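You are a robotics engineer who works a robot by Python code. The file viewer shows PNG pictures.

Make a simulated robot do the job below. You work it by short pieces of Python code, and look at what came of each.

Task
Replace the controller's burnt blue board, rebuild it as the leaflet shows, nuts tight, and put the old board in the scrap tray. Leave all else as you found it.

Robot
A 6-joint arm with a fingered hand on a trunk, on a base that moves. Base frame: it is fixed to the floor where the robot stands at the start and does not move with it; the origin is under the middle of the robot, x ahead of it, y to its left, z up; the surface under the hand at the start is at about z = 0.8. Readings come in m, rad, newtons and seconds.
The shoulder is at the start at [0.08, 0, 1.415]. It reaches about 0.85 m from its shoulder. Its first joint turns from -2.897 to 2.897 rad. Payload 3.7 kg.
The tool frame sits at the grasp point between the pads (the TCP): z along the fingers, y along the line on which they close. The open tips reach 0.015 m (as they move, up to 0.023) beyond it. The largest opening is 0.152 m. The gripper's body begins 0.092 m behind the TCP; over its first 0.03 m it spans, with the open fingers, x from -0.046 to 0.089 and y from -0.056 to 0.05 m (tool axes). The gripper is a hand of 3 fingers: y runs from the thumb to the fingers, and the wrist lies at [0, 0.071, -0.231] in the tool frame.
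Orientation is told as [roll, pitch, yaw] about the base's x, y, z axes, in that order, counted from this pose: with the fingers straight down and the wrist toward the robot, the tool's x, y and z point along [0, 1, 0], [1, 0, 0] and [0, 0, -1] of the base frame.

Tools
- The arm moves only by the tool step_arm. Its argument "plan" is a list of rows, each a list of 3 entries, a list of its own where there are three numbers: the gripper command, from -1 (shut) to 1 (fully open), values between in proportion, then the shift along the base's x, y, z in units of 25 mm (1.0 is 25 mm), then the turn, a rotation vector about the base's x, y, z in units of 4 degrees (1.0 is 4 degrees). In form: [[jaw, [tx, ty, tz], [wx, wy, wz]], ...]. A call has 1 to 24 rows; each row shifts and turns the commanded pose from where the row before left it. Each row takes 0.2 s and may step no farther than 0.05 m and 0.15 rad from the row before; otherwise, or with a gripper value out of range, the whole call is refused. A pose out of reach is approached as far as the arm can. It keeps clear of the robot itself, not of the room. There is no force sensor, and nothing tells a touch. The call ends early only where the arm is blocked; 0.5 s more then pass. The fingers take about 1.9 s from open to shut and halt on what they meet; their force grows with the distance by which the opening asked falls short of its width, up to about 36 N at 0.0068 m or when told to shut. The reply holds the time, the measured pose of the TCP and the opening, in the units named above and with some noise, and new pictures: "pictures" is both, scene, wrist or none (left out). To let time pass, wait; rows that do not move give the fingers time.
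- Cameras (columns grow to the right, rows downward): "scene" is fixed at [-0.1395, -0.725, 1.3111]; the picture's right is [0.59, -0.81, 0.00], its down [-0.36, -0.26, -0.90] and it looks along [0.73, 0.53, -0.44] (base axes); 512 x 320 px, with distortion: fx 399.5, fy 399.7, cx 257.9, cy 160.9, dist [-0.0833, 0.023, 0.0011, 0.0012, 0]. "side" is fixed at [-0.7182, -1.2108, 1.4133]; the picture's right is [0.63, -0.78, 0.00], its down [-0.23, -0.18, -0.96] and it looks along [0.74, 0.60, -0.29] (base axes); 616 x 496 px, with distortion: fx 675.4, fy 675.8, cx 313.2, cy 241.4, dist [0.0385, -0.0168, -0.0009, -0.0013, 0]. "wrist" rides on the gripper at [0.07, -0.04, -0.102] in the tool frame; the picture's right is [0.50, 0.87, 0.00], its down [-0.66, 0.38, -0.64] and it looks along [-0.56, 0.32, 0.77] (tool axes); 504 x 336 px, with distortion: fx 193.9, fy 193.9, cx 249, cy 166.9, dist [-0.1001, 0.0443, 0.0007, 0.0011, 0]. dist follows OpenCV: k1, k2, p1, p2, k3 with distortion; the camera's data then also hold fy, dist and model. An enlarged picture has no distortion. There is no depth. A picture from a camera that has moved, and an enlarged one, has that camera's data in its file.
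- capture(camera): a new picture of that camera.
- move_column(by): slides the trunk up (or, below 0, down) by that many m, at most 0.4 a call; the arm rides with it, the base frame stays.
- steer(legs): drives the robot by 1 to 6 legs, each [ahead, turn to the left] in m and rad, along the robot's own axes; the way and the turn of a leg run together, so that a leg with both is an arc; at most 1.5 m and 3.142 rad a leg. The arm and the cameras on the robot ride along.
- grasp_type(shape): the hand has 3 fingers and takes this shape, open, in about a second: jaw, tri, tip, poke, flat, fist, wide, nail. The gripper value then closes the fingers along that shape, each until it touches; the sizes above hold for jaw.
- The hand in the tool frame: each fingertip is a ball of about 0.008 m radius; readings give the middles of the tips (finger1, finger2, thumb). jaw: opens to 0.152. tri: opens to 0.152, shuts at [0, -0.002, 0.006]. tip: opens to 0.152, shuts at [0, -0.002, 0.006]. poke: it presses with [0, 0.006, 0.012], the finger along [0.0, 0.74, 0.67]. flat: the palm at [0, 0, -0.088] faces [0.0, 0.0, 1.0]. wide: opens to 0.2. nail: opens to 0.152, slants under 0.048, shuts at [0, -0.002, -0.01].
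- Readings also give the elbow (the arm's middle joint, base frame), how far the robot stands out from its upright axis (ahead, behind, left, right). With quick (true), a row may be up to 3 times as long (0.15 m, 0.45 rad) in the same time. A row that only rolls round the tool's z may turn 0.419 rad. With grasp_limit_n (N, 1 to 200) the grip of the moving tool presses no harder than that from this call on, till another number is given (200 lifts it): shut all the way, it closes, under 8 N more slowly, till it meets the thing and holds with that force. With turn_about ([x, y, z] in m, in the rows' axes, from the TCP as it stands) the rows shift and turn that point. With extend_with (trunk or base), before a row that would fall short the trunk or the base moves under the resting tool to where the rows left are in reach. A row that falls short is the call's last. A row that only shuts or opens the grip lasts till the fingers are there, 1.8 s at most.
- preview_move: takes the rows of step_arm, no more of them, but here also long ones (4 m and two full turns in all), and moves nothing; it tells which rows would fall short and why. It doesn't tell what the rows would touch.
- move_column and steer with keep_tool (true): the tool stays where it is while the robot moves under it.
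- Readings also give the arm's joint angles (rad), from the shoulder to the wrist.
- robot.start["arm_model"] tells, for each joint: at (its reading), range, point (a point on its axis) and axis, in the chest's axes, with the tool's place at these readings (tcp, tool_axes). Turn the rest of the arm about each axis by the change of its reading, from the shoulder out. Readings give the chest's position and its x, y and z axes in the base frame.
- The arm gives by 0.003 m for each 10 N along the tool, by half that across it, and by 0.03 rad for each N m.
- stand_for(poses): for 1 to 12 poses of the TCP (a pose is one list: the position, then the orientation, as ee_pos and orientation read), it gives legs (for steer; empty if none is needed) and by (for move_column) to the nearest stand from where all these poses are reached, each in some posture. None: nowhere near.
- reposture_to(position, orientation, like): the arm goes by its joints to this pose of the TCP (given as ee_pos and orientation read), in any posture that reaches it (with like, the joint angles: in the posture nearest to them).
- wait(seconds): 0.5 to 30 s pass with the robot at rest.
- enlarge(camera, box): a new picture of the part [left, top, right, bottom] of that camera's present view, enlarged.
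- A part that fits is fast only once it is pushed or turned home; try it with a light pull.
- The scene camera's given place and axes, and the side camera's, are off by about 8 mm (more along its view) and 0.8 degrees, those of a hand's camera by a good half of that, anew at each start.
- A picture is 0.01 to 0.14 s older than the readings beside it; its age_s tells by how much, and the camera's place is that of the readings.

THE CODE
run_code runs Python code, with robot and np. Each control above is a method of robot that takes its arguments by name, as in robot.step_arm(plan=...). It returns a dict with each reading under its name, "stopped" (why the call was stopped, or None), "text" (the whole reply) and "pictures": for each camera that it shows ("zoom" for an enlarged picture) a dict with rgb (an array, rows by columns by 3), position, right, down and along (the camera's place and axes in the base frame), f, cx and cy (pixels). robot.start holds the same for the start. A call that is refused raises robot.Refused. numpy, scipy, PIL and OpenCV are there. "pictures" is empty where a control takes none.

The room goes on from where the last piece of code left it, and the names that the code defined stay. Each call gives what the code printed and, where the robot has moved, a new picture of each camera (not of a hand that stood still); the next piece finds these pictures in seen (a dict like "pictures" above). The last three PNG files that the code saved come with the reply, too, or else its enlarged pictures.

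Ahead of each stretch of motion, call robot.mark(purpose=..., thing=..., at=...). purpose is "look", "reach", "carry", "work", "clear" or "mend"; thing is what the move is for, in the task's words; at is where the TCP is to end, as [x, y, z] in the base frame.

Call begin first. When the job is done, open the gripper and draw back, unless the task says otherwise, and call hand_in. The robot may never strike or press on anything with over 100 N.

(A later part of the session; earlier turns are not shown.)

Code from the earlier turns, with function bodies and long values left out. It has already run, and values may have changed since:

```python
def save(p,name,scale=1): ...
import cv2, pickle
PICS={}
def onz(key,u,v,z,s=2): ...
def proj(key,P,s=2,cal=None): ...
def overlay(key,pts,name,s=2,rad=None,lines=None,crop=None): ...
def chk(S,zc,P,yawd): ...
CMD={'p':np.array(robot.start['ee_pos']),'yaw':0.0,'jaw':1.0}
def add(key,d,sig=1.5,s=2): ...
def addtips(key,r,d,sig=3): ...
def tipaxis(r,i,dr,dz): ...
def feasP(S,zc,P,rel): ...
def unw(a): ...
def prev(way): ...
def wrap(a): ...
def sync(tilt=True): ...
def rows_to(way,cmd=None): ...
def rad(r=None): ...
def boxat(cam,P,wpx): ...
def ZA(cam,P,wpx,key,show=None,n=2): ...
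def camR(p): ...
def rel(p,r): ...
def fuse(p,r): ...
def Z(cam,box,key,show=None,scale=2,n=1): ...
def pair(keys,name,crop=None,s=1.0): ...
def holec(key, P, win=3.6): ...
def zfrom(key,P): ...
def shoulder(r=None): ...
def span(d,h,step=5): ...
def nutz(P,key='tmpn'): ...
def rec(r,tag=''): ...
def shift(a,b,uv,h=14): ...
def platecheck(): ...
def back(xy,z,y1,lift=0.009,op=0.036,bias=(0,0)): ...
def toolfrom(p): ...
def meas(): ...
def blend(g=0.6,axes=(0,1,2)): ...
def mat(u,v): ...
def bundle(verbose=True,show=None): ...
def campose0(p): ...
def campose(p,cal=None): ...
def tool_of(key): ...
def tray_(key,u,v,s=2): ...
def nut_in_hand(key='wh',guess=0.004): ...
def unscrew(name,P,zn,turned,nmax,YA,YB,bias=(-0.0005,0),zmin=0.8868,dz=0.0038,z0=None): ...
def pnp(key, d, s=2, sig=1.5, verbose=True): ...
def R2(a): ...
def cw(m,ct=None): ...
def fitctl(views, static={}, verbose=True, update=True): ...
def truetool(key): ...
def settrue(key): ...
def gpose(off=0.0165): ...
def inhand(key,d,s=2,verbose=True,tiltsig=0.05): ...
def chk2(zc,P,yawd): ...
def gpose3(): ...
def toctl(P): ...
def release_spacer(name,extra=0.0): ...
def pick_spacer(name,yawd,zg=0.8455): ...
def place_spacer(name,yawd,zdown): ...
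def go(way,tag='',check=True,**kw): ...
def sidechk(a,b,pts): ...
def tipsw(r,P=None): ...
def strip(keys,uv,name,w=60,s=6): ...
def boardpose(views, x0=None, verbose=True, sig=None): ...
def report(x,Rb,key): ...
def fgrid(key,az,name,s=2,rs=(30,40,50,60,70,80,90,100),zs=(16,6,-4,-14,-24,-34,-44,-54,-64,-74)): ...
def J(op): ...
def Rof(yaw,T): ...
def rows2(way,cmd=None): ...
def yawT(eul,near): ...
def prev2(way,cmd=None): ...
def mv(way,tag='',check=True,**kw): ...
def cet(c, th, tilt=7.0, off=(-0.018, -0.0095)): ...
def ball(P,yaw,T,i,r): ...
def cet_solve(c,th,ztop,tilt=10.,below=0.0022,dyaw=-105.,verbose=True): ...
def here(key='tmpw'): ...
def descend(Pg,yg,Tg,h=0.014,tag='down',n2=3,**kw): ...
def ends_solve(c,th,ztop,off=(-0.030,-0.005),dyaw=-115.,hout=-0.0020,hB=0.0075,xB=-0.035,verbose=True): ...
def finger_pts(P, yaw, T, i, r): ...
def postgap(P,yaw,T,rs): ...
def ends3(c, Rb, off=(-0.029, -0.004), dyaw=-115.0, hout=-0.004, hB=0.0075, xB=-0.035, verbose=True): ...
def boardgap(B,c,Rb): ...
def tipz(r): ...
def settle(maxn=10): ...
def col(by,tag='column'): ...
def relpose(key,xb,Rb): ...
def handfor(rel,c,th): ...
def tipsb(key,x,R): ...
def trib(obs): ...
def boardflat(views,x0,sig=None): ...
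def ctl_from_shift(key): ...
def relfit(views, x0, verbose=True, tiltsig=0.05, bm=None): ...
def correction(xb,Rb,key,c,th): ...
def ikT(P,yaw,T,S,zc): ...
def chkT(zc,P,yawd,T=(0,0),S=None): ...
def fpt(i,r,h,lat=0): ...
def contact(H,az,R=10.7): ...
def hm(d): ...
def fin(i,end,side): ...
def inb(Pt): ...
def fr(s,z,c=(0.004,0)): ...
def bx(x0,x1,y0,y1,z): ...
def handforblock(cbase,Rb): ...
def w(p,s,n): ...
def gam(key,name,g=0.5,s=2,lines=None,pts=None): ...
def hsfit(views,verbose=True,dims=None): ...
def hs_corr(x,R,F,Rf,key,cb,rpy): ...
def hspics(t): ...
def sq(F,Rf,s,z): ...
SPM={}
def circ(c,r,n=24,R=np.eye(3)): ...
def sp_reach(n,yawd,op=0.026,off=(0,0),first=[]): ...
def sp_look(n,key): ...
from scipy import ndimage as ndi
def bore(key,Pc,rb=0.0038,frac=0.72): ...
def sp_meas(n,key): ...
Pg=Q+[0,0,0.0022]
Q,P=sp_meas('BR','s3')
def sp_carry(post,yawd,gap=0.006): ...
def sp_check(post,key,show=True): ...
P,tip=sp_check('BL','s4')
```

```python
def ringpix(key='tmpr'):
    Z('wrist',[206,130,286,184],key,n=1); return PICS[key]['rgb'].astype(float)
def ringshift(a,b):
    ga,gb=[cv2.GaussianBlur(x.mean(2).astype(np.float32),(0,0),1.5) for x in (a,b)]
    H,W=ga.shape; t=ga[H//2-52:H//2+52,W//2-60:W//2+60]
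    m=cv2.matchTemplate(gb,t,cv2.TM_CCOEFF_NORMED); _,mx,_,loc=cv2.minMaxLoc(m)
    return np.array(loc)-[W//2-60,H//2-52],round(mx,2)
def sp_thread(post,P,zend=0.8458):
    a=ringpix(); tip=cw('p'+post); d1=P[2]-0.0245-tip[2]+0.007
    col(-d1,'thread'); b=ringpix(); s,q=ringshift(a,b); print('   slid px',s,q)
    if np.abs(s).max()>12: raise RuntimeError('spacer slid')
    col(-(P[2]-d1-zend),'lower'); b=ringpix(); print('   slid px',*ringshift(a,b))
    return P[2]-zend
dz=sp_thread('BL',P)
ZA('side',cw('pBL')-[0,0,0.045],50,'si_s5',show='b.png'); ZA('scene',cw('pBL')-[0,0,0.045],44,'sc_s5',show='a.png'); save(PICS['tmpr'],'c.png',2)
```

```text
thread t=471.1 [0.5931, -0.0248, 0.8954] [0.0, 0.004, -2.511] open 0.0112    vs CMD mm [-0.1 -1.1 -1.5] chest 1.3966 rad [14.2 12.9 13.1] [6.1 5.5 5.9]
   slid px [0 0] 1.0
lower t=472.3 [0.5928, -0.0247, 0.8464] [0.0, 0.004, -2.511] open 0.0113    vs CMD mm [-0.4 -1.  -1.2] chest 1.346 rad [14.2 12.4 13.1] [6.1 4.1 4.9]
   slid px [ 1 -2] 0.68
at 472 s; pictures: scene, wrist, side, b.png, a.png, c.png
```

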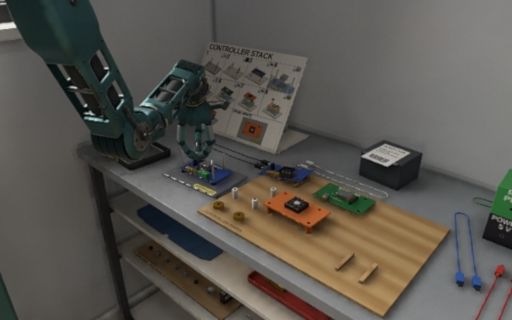

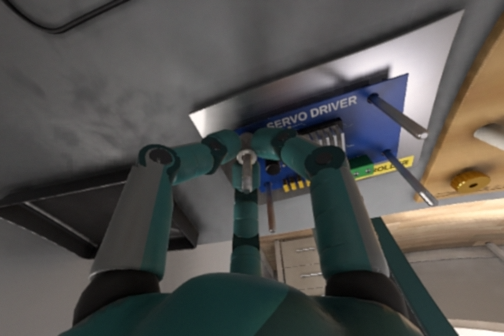

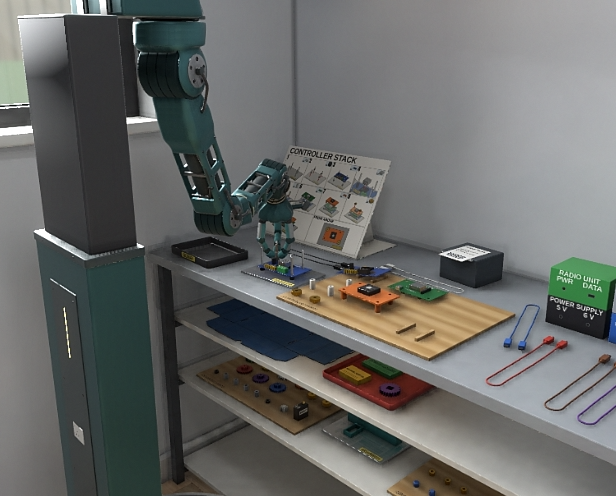

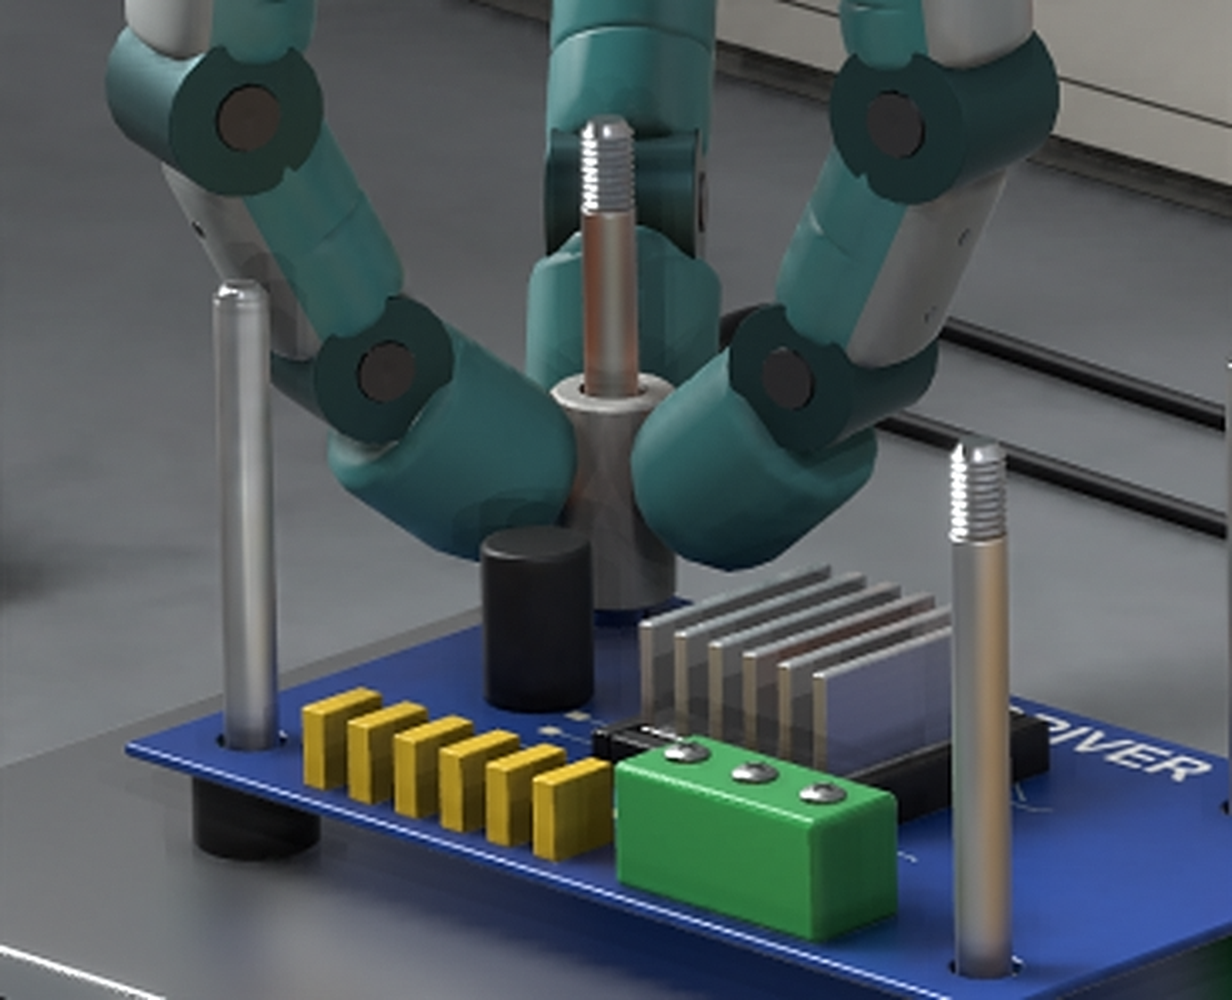

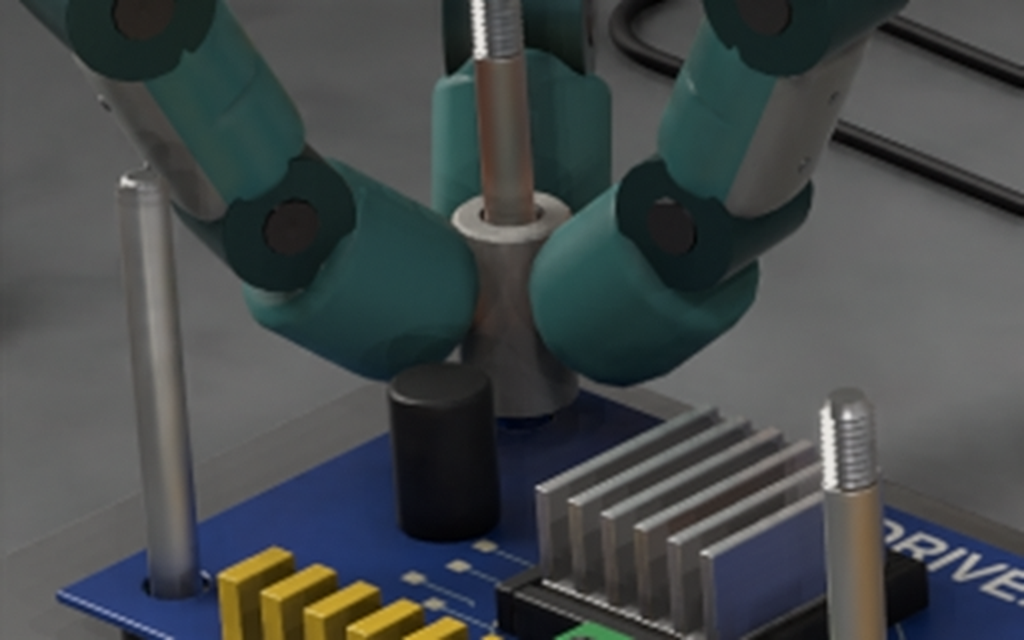

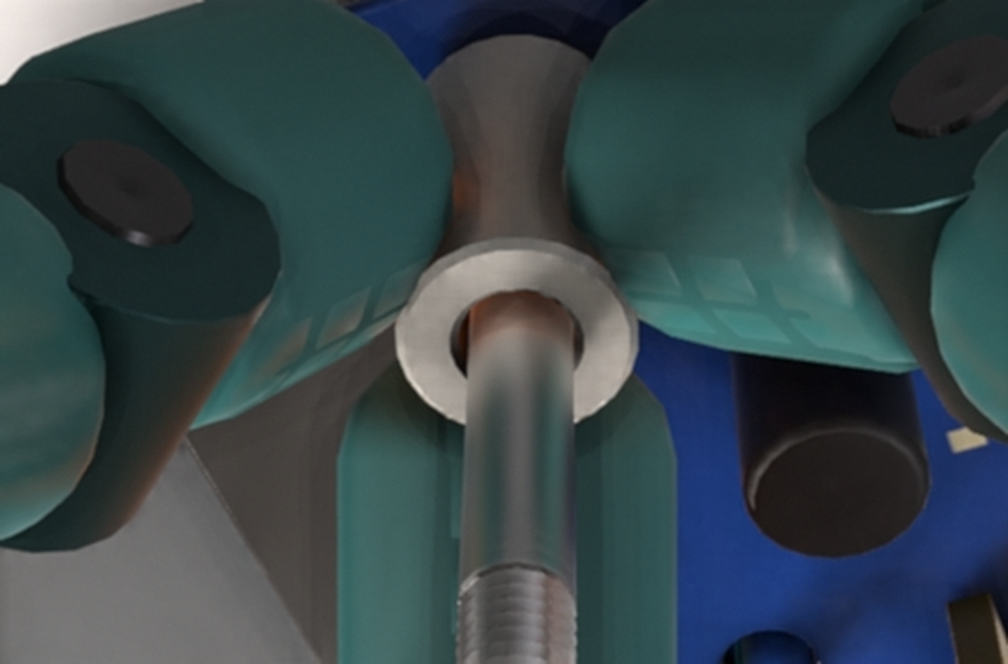

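```python
def sp_release(post,dz,op=0.024):
    tip=cw('p'+post); robot.mark(purpose='clear',thing='the spacer on its post',at=[tip[0],tip[1],CMD['p'][2]+dz])
    mv([dict(jaw=J(op),n=1)],'let go'); col(dz,'up')
def sp_reach(n,yawd,op=0.026,off=(0,0)):
    Pg=SPM[n]+[off[0],off[1],0.0018]; yg=np.radians(yawd); p0=CMD['p'].copy(); y0=CMD['yaw']
    robot.mark(purpose='reach',thing='a white spacer on the mat',at=Pg.tolist())
    def w(s,z,n,sy=None): return dict(p=[*(p0[:2]+s*(Pg[:2]-p0[:2])),z],yaw=y0+(s if sy is None else sy)*(yg-y0),T=[0,0],jaw=J(op),n=n)
    d=np.linalg.norm(Pg[:2]-p0[:2])
    way=[w(0.015/d,0.908,1),w(1-0.04/d,0.905,max(int(np.ceil((d-0.055)/0.036)),int(np.ceil(0.8*abs(yg-y0)/0.13))),0.85),w(1-0.014/d,0.888,1,0.96),w(1-0.003/d,0.872,1,1),w(1,0.861,1),w(1,0.855,1)]
    mv(way,'over spacer'); P,y,T=here(); e=P-CMD['p']; print('   err',(e*1e3).round(1),(T).round(4))
def sp_down(n,key,off=(0,0),dz=0.0015):
    Q,P=sp_meas(n,key+'a'); SPM[n]=(SPM[n]+2*Q)/3; Pg=SPM[n]+[off[0],off[1],dz]; e=P-CMD['p']
    pc=Pg-e*np.array([0.6,0.6,0.9])
    mv([dict(p=[*pc[:2],CMD['p'][2]-0.006],n=1),dict(p=pc+[0,0,0.003],n=1),dict(p=pc,n=1)],'down')
    Q,P=sp_meas(n,key+'b'); overlay('w_'+key+'b',[Q],'c.png'); return Q,P
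sp_release('BL',dz)
ZA('side',cw('pBL')-[0,0,0.045],50,'si_s6',show='b.png')
sp_reach('BL',-140)
Q,P=sp_down('BL','s7')
```

```text
let go t=473.5 [0.5927, -0.0246, 0.8459] [0.0, 0.004, -2.511] open 0.0239    vs CMD mm [-0.5 -0.9 -1.7] yaw 0.002 T [ 0.002 -0.003] rad [19.6 19.9 20.1] [5.7 5.6 5.7]
up t=474.8 [0.5943, -0.0238, 0.9056] [0.0, 0.004, -2.511] open 0.0238    vs CMD mm [ 1.1 -0.1 -2.8] chest 1.4066 rad [19.6 19.9 20.1] [5.7 5.6 5.7]
over spacer t=477.1 [0.5116, -0.2141, 0.8515] [-0.003, -0.002, -2.443] open 0.0272    vs CMD mm [-0.6  0.5 -3.5] yaw 0.000 T [0.001 0.003] rad [22.2 20.8 21.3] [6.4 5.9 6. ]
   err [-1.4 -0.1 -3.2] [0.0021 0.0032]
   bore [515. 344.] area 0.92 vs SPM [0.3 0.1 0. ] TCP-spacer top [-1.7 -0.2 20.1]
down t=478.0 [0.5126, -0.2143, 0.835] [-0.001, -0.002, -2.443] open 0.0272    vs CMD mm [-0.6  0.2 -1.1] yaw 0.000 T [-0.001  0.002] rad [22.2 20.8 21.3] [6.4 5.9 6. ]
   bore [504. 341.] area 0.91 vs SPM [-0.9  0.5  0. ] TCP-spacer top [ 1.1 -0.3  3.1]
at 478 s; pictures: scene, wrist, side, b.png, c.png
```

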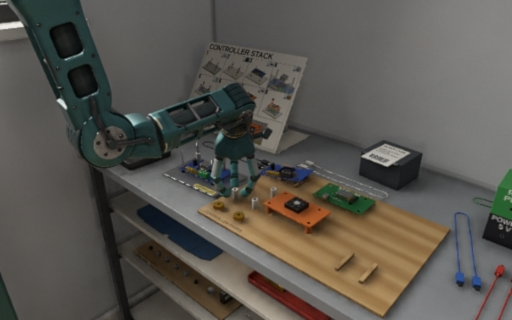

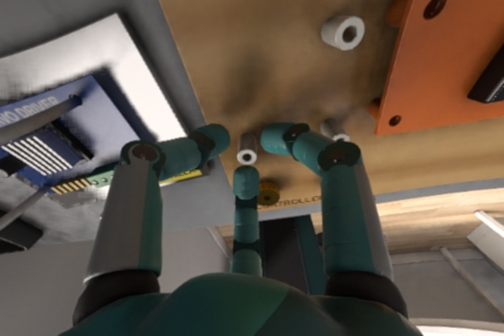

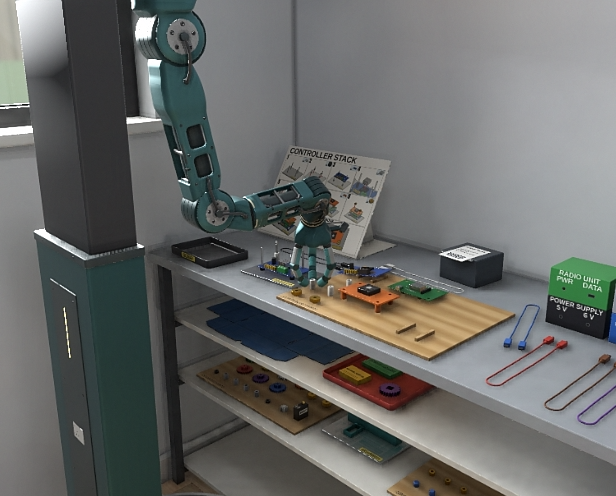

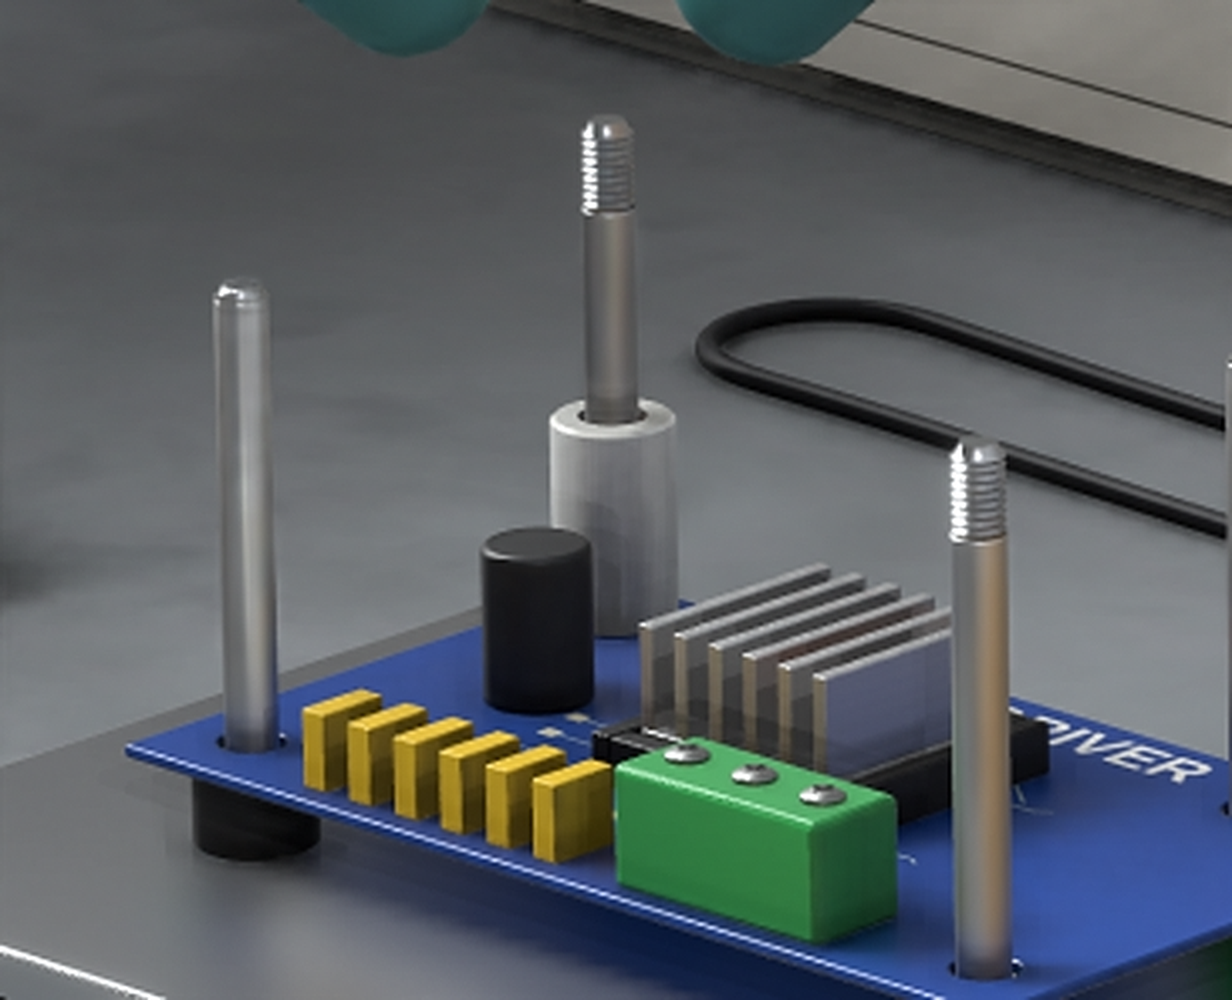

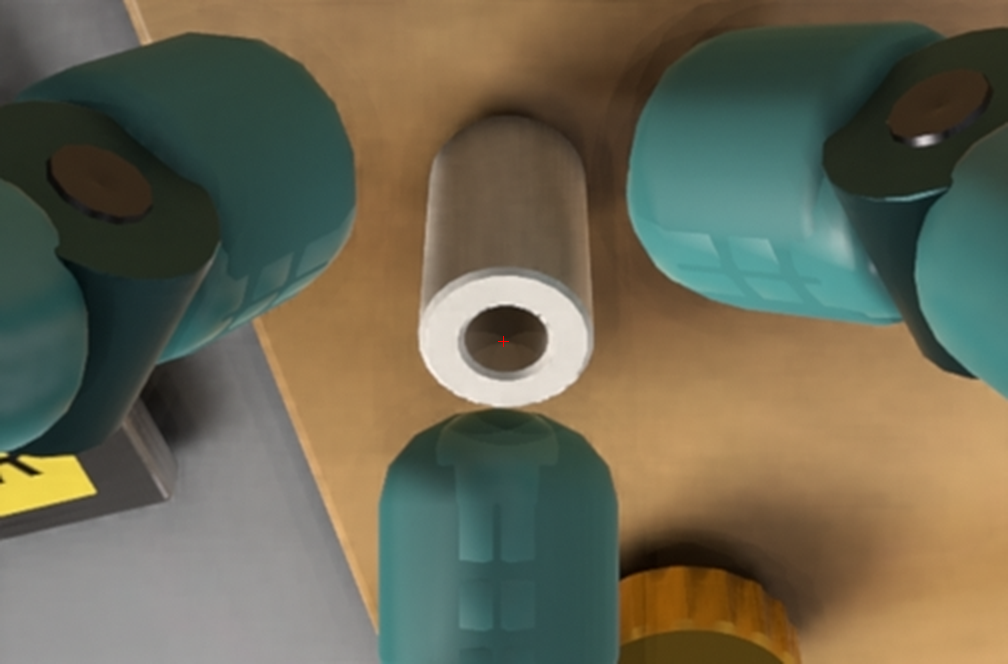

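```python
def sp_close():
    r=mv([dict(jaw=-1,n=1)],'close',grasp_limit_n=4); rr=rad()[0]
    assert 11.5<rr.mean()<15.5, rr
sp_close()
sp_carry('FL',-140)
P,tip=sp_check('FL','s8')
```

```text
close t=479.3 [0.5124, -0.2142, 0.835] [-0.001, -0.002, -2.443] open 0.0123    vs CMD mm [-0.8  0.3 -1.1] yaw 0.000 T [-0.001  0.002] rad [11.6 13.7 14.2] [5.6 6.5 5.2]
over post t=482.0 [0.5368, -0.0218, 0.9006] [-0.001, -0.002, -2.443] open 0.0123    vs CMD mm [-0.5 -1.3 -2. ] yaw 0.000 T [-0.001  0.002] rad [11.6 13.7 14.2] [5.6 6.5 5.2]
   TCP-post [-0.6 -0.6 28.3] bore-TCP [ 1.2  1.3 -0.5] area 0.91 T [-0.0006  0.0031]
at 482 s; pictures: scene, wrist, side, a.png, b.png, c.png
```

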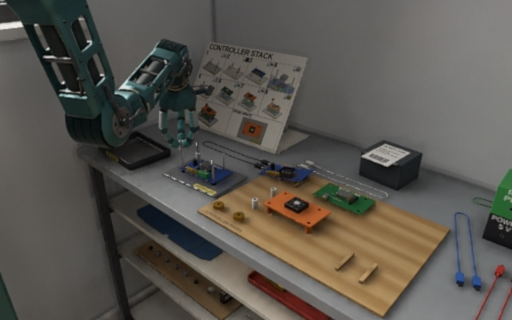

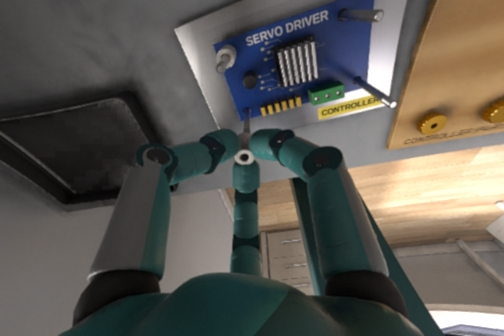

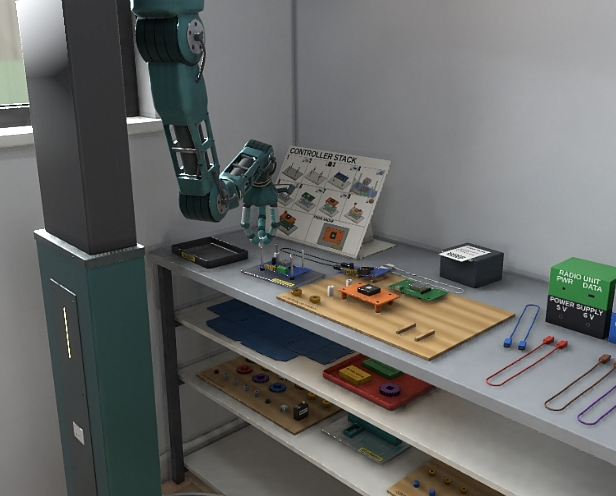

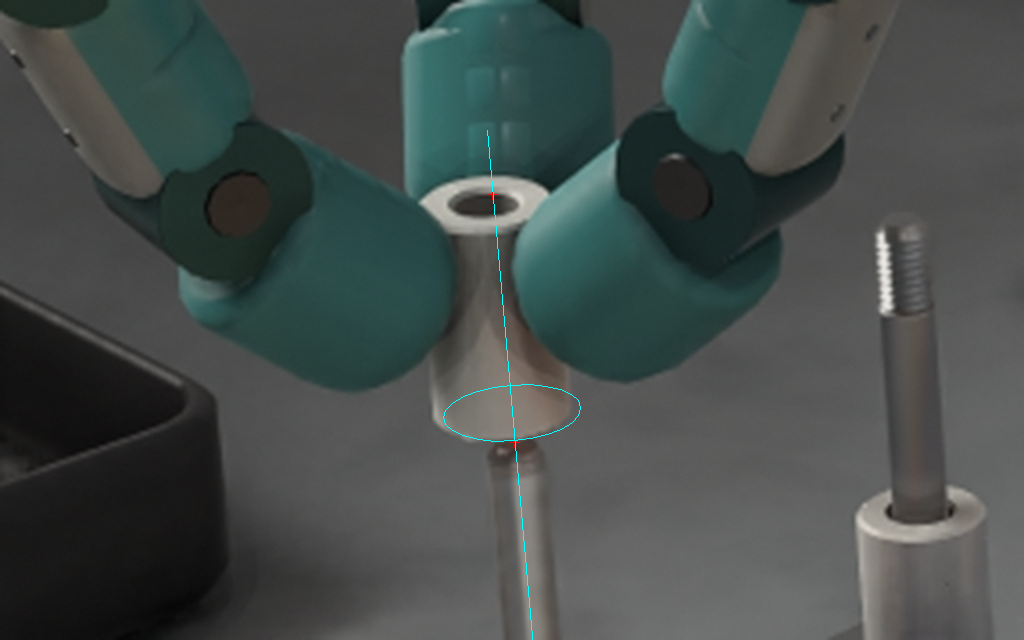

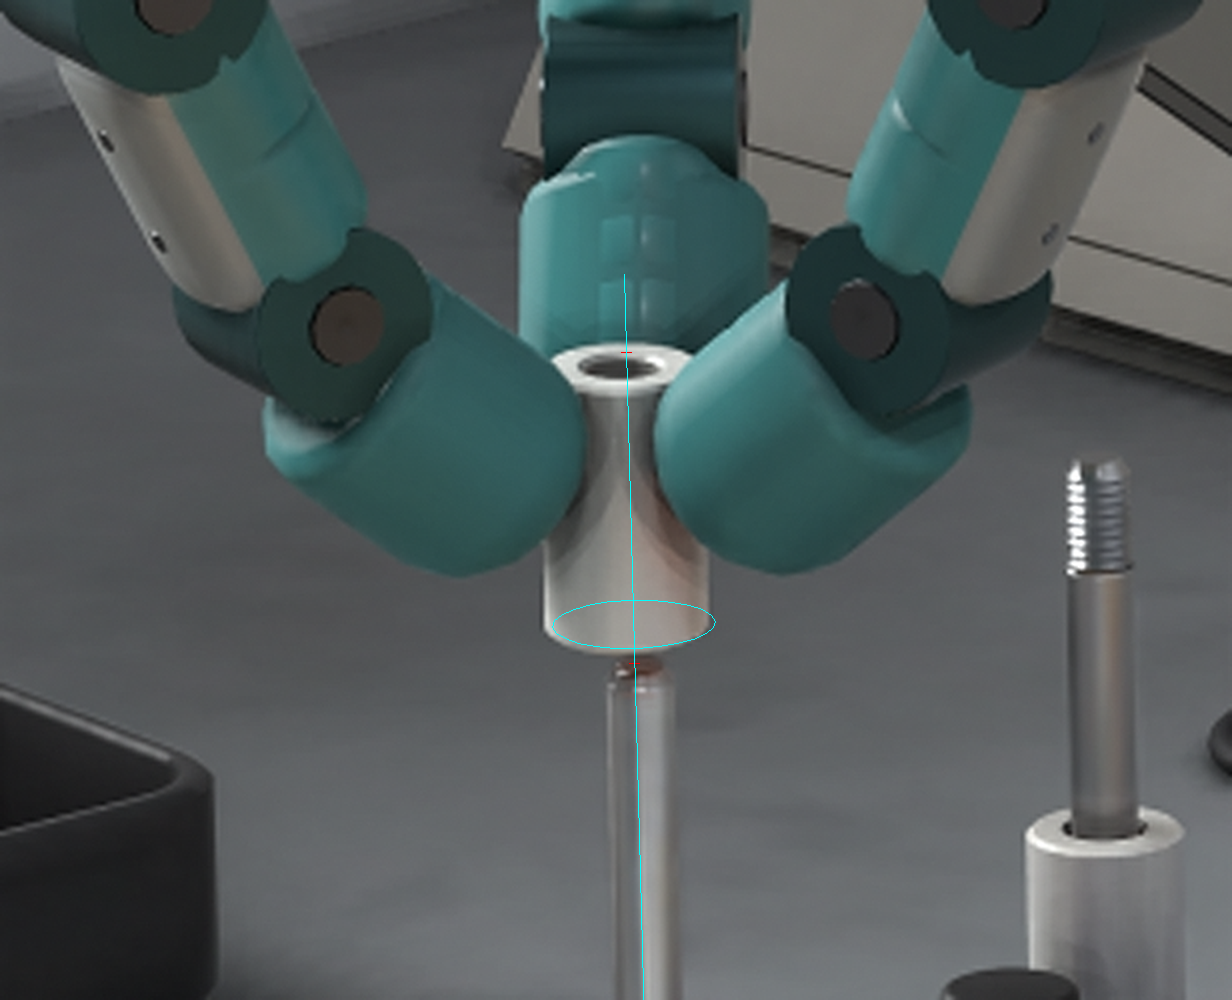

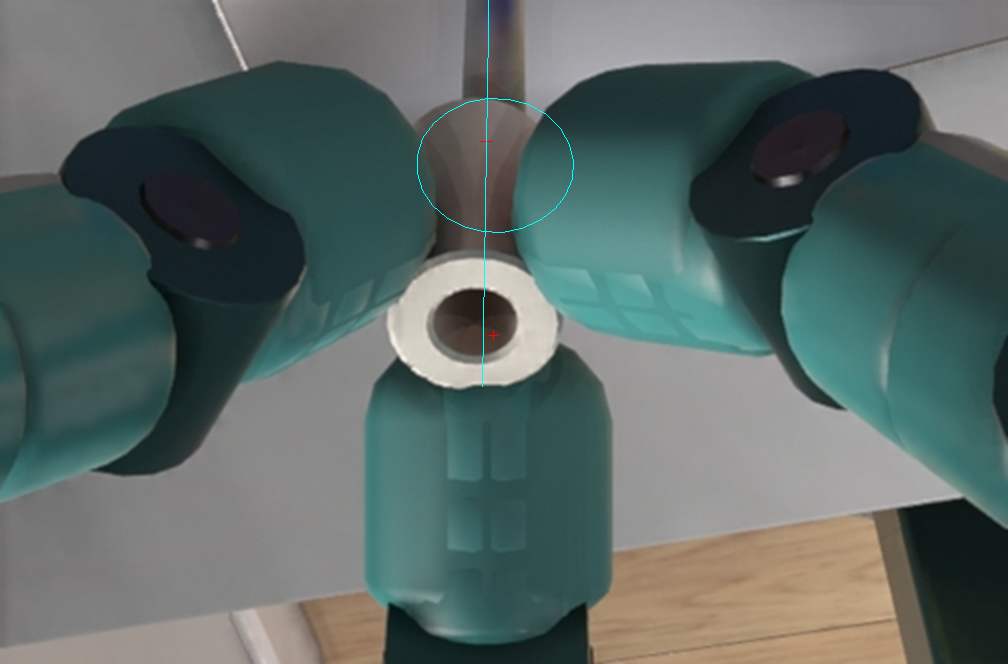

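```python
r=mv([dict(dp=[0.0003,-0.0012,0],n=1)],'align')
P,tip=sp_check('FL','s9')
```

```text
align t=482.7 [0.5363, -0.0229, 0.9006] [-0.001, -0.002, -2.443] open 0.0114    vs CMD mm [-1.3 -1.2 -2. ] yaw 0.000 T [-0.001  0.002] rad [11.6 13.7 14.2] [5.6 6.5 5.2]
   TCP-post [-0.8 -1.9 28.6] bore-TCP [ 1.4  1.1 -0.5] area 0.90 T [0.     0.0026]
at 483 s; pictures: scene, wrist, side, a.png, b.png, c.png
```

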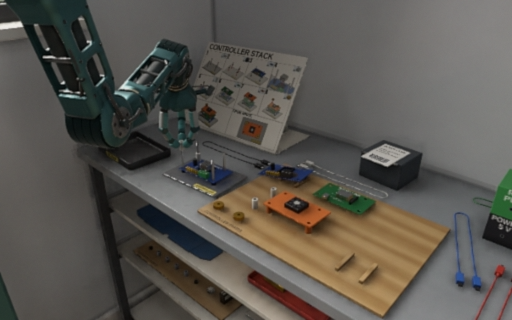

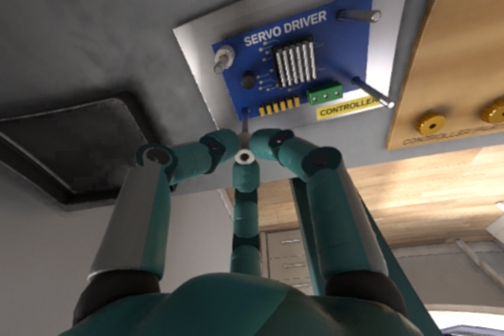

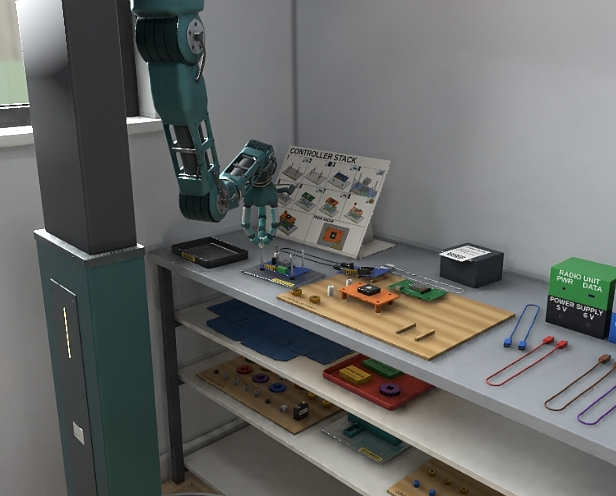

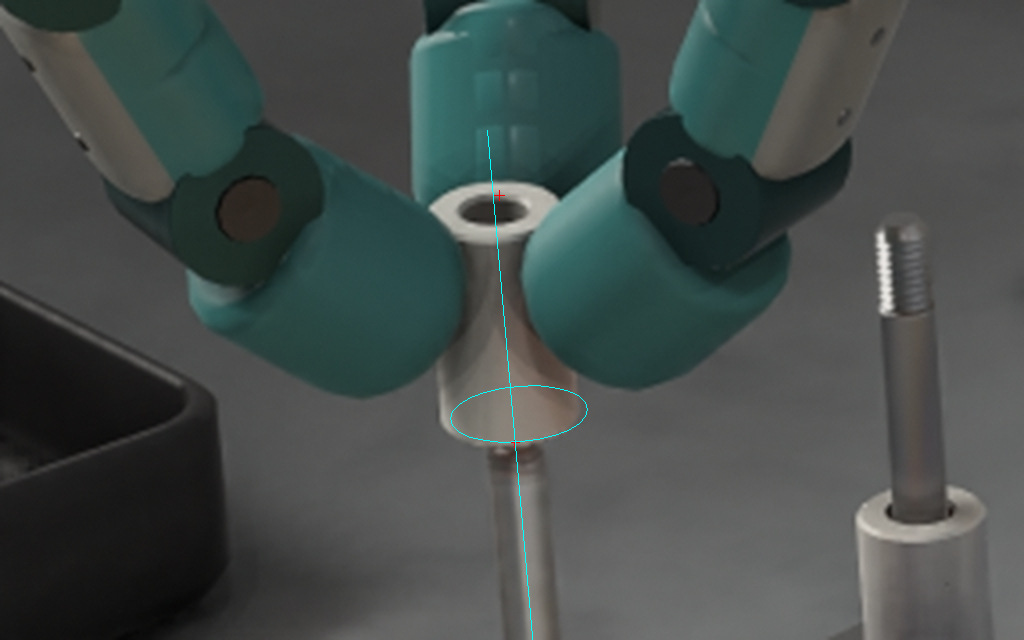

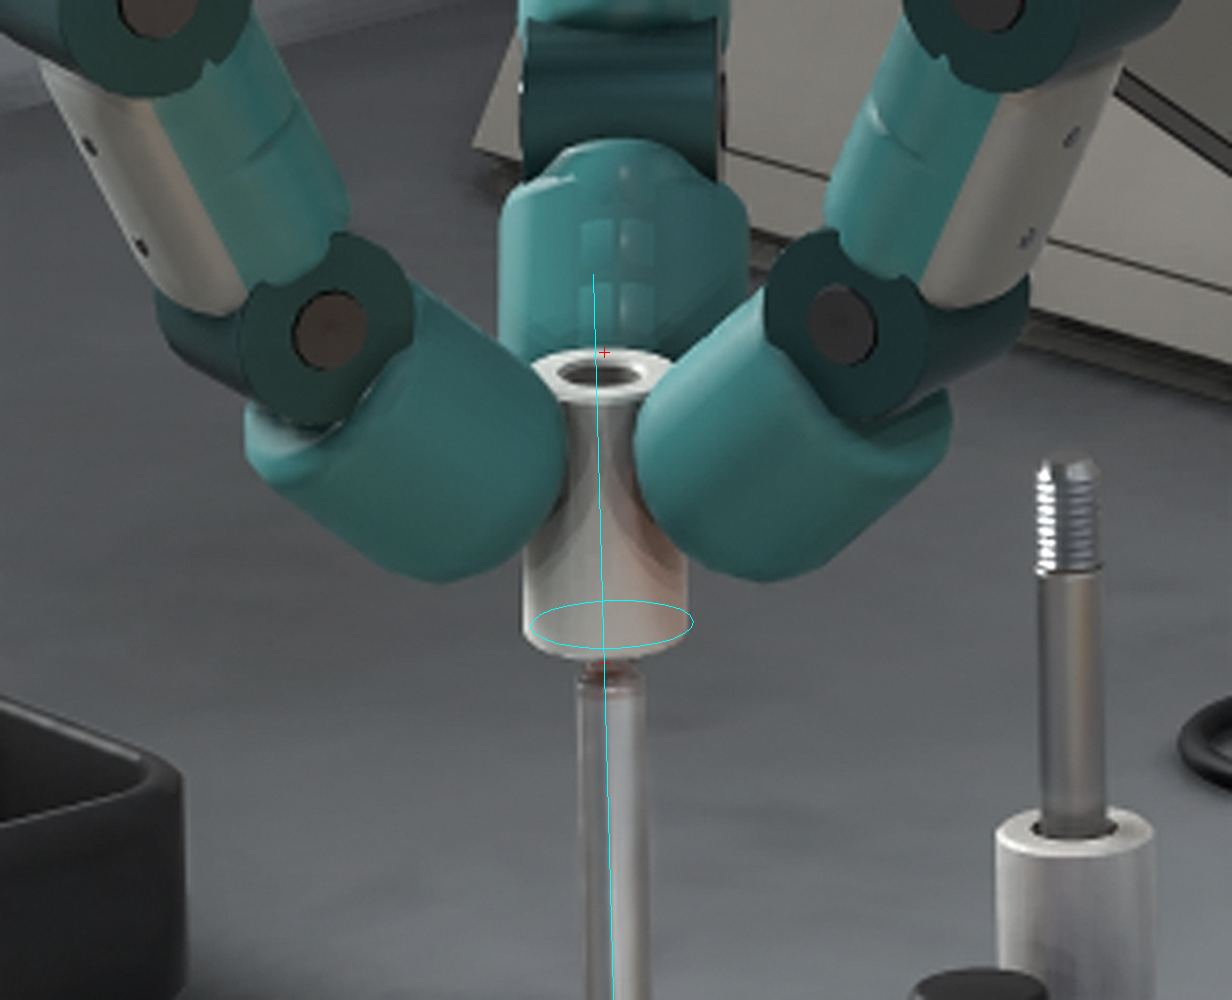

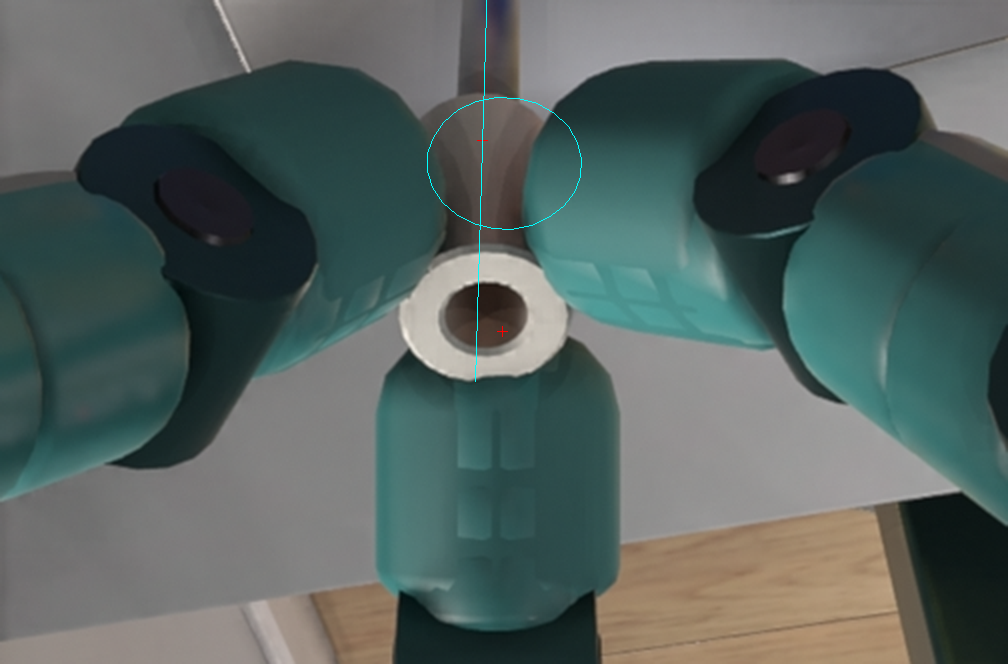

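```python
dz=sp_thread('FL',P,0.8462)
sp_release('FL',dz+0.004,op=0.022)
ZA('side',cw('pFL')-[0,0.03,0.04],60,'si_s10',show='b.png')
sp_reach('FR',-99,op=0.021,off=(0.0002,0.0012))
Q,P=sp_meas('FR','s11'); Z('wrist',[150,70,350,204],'w_s11w',show='c.png')
ZA('scene',SPM['FR']+[0,0,0.005],60,'sc_s11',show='a.png')
```

```text
thread t=483.6 [0.5366, -0.0213, 0.8908] [-0.001, -0.002, -2.443] open 0.0118    vs CMD mm [-1.   0.4 -0.7] chest 1.3963 rad [11.6 13.7 14.2] [5.6 6.5 5.2]
   slid px [-1  2] 1.0
lower t=484.7 [0.5359, -0.0213, 0.8471] [-0.001, 0.0, -2.443] open 0.0119    vs CMD mm [-1.7  0.4 -1.3] chest 1.3546 rad [11.6 13.7 14.2] [5.6 6.5 5.2]
   slid px [-1  1] 0.7
let go t=486.0 [0.5359, -0.0214, 0.8467] [-0.001, -0.002, -2.443] open 0.0207    vs CMD mm [-1.7  0.3 -1.7] yaw 0.000 T [-0.001  0.002] rad [18.4 17.6 19.3] [5.5 5.6 6.5]
up t=487.3 [0.536, -0.0241, 0.9033] [-0.001, -0.002, -2.443] open 0.0215    vs CMD mm [-1.6 -2.4 -3.3] chest 1.4102 rad [18.4 17.6 19.3] [5.5 5.6 6.5]
over spacer t=489.9 [0.5653, -0.2886, 0.8526] [0.0, 0.004, -1.73] open 0.0208    vs CMD mm [-0.1 -1.6 -2.4] yaw -0.002 T [ 0.004 -0.001] rad [18.4 17.6 19.3] [5.5 5.6 6.5]
   err [-1.1 -1.9 -1.7] [ 0.0045 -0.0003]
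   bore [493. 351.] area 0.88 vs SPM [-0.5  0.6  0. ] TCP-spacer top [-0.4 -1.4 21.6]
at 490 s; pictures: scene, wrist, side, b.png, c.png, a.png
```

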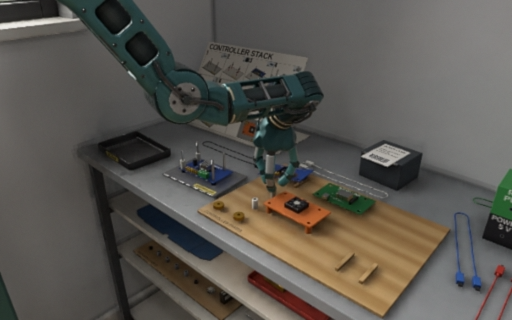

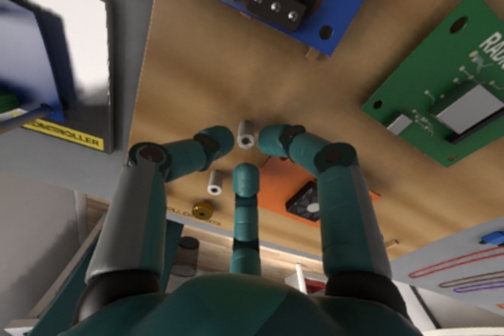

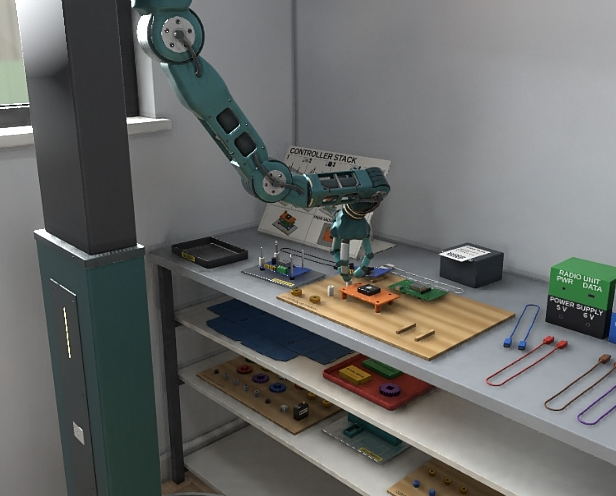

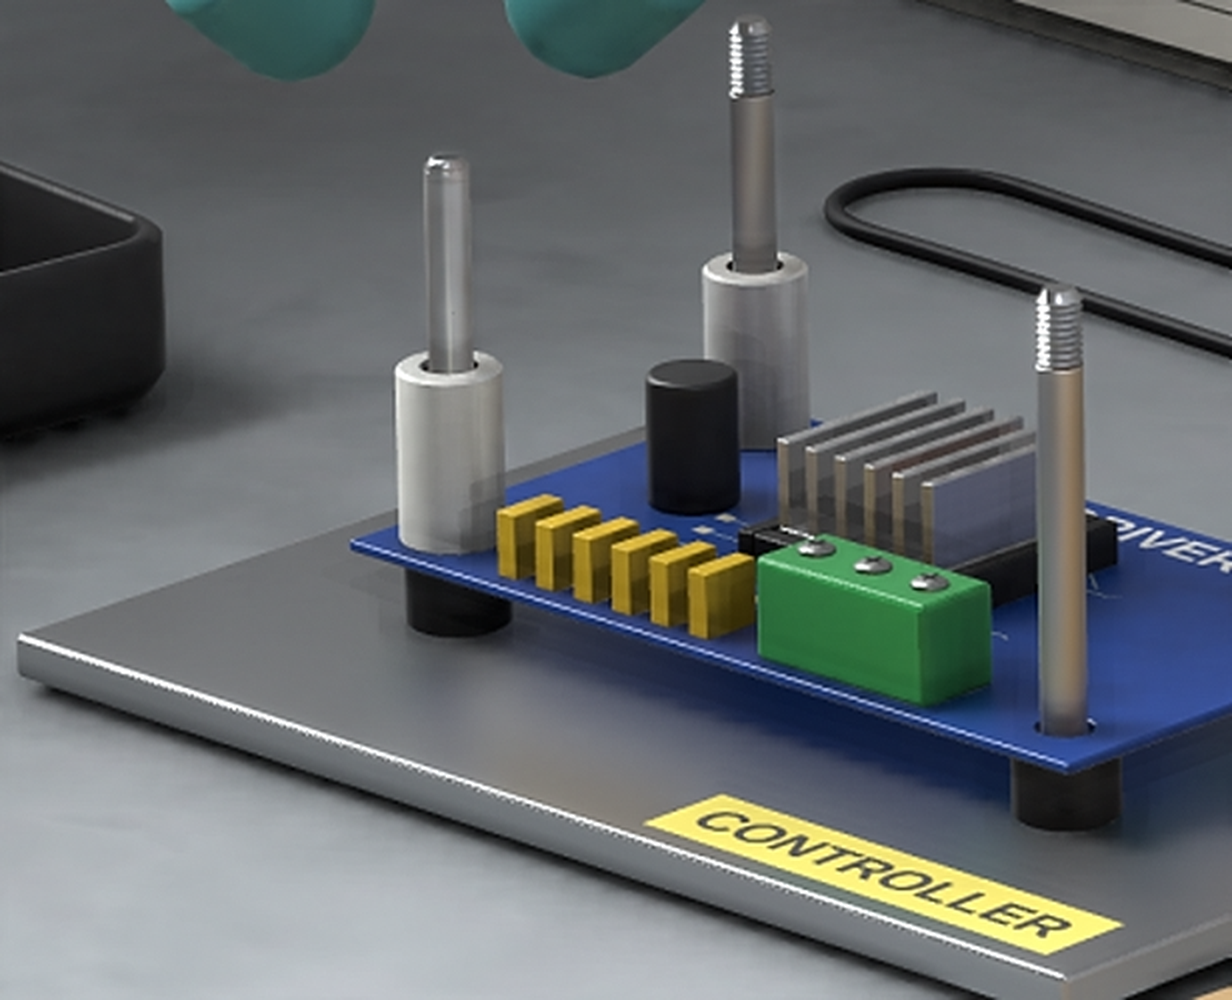

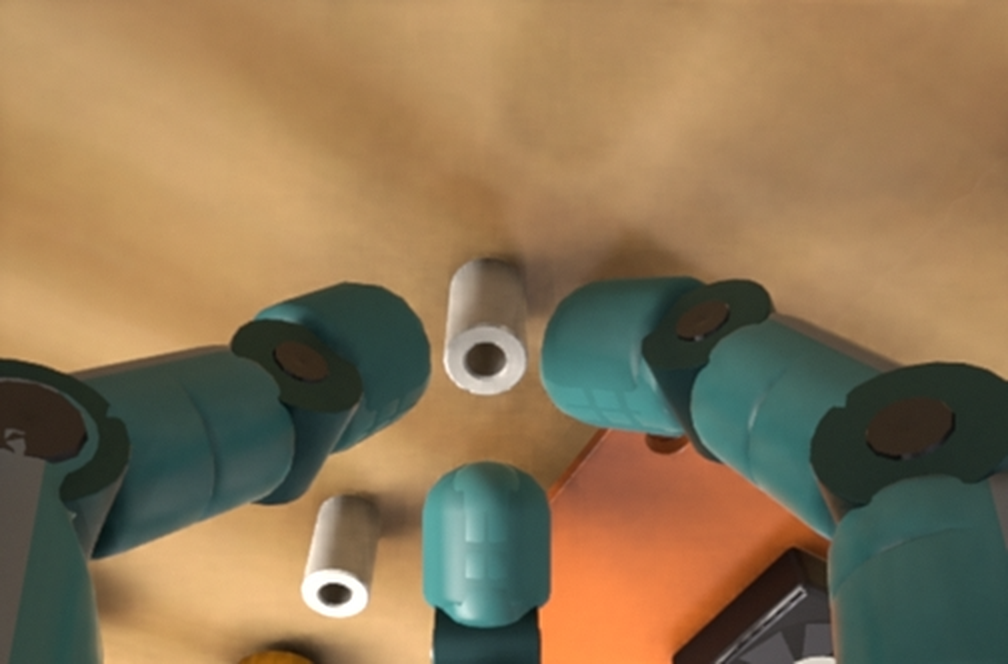

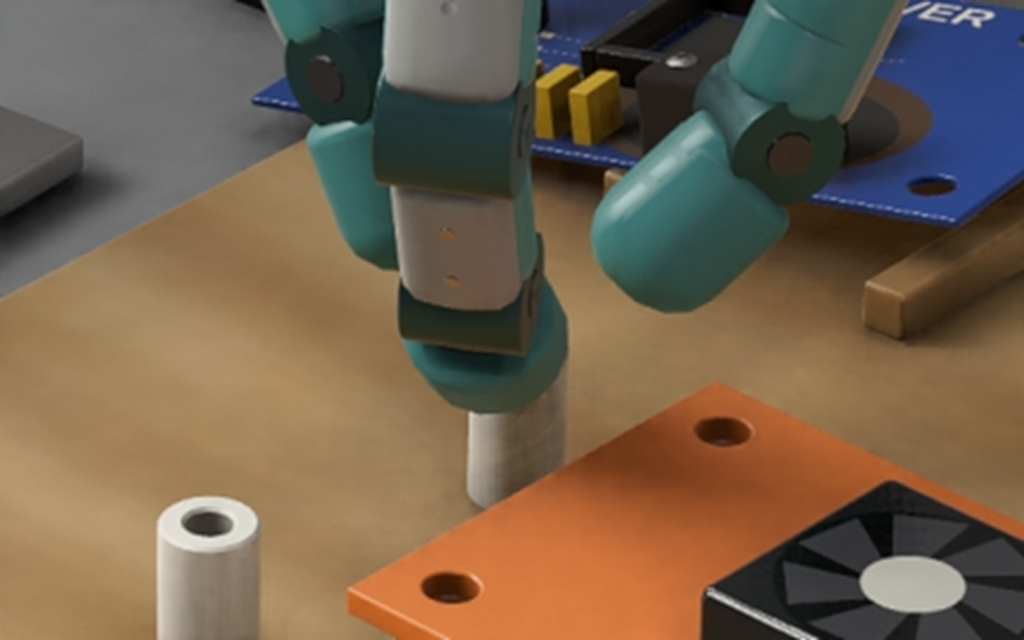

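```python
Q,P=sp_down('FR','s12',off=(0.0,0.0008),dz=0.0018)
ZA('scene',SPM['FR']+[0,0,0.0],60,'sc_s12',show='a.png'); Z('wrist',[170,90,350,210],'w_s12w',show='b.png')
```

```text
bore [493. 351.] area 0.88 vs SPM [-0.5  0.6  0. ] TCP-spacer top [-0.4 -1.4 21.6]
down t=490.8 [0.5647, -0.2865, 0.834] [0.0, 0.004, -1.73] open 0.0208    vs CMD mm [-0.9 -0.7 -1. ] yaw -0.002 T [ 0.004 -0.001] rad [18.4 17.6 19.3] [5.5 5.6 6.5]
   bore [499. 314.] area 0.90 vs SPM [0.9 0.2 0. ] TCP-spacer top [-0.7  1.8  1.6]
at 491 s; pictures: scene, wrist, side, c.png, a.png, b.png
```

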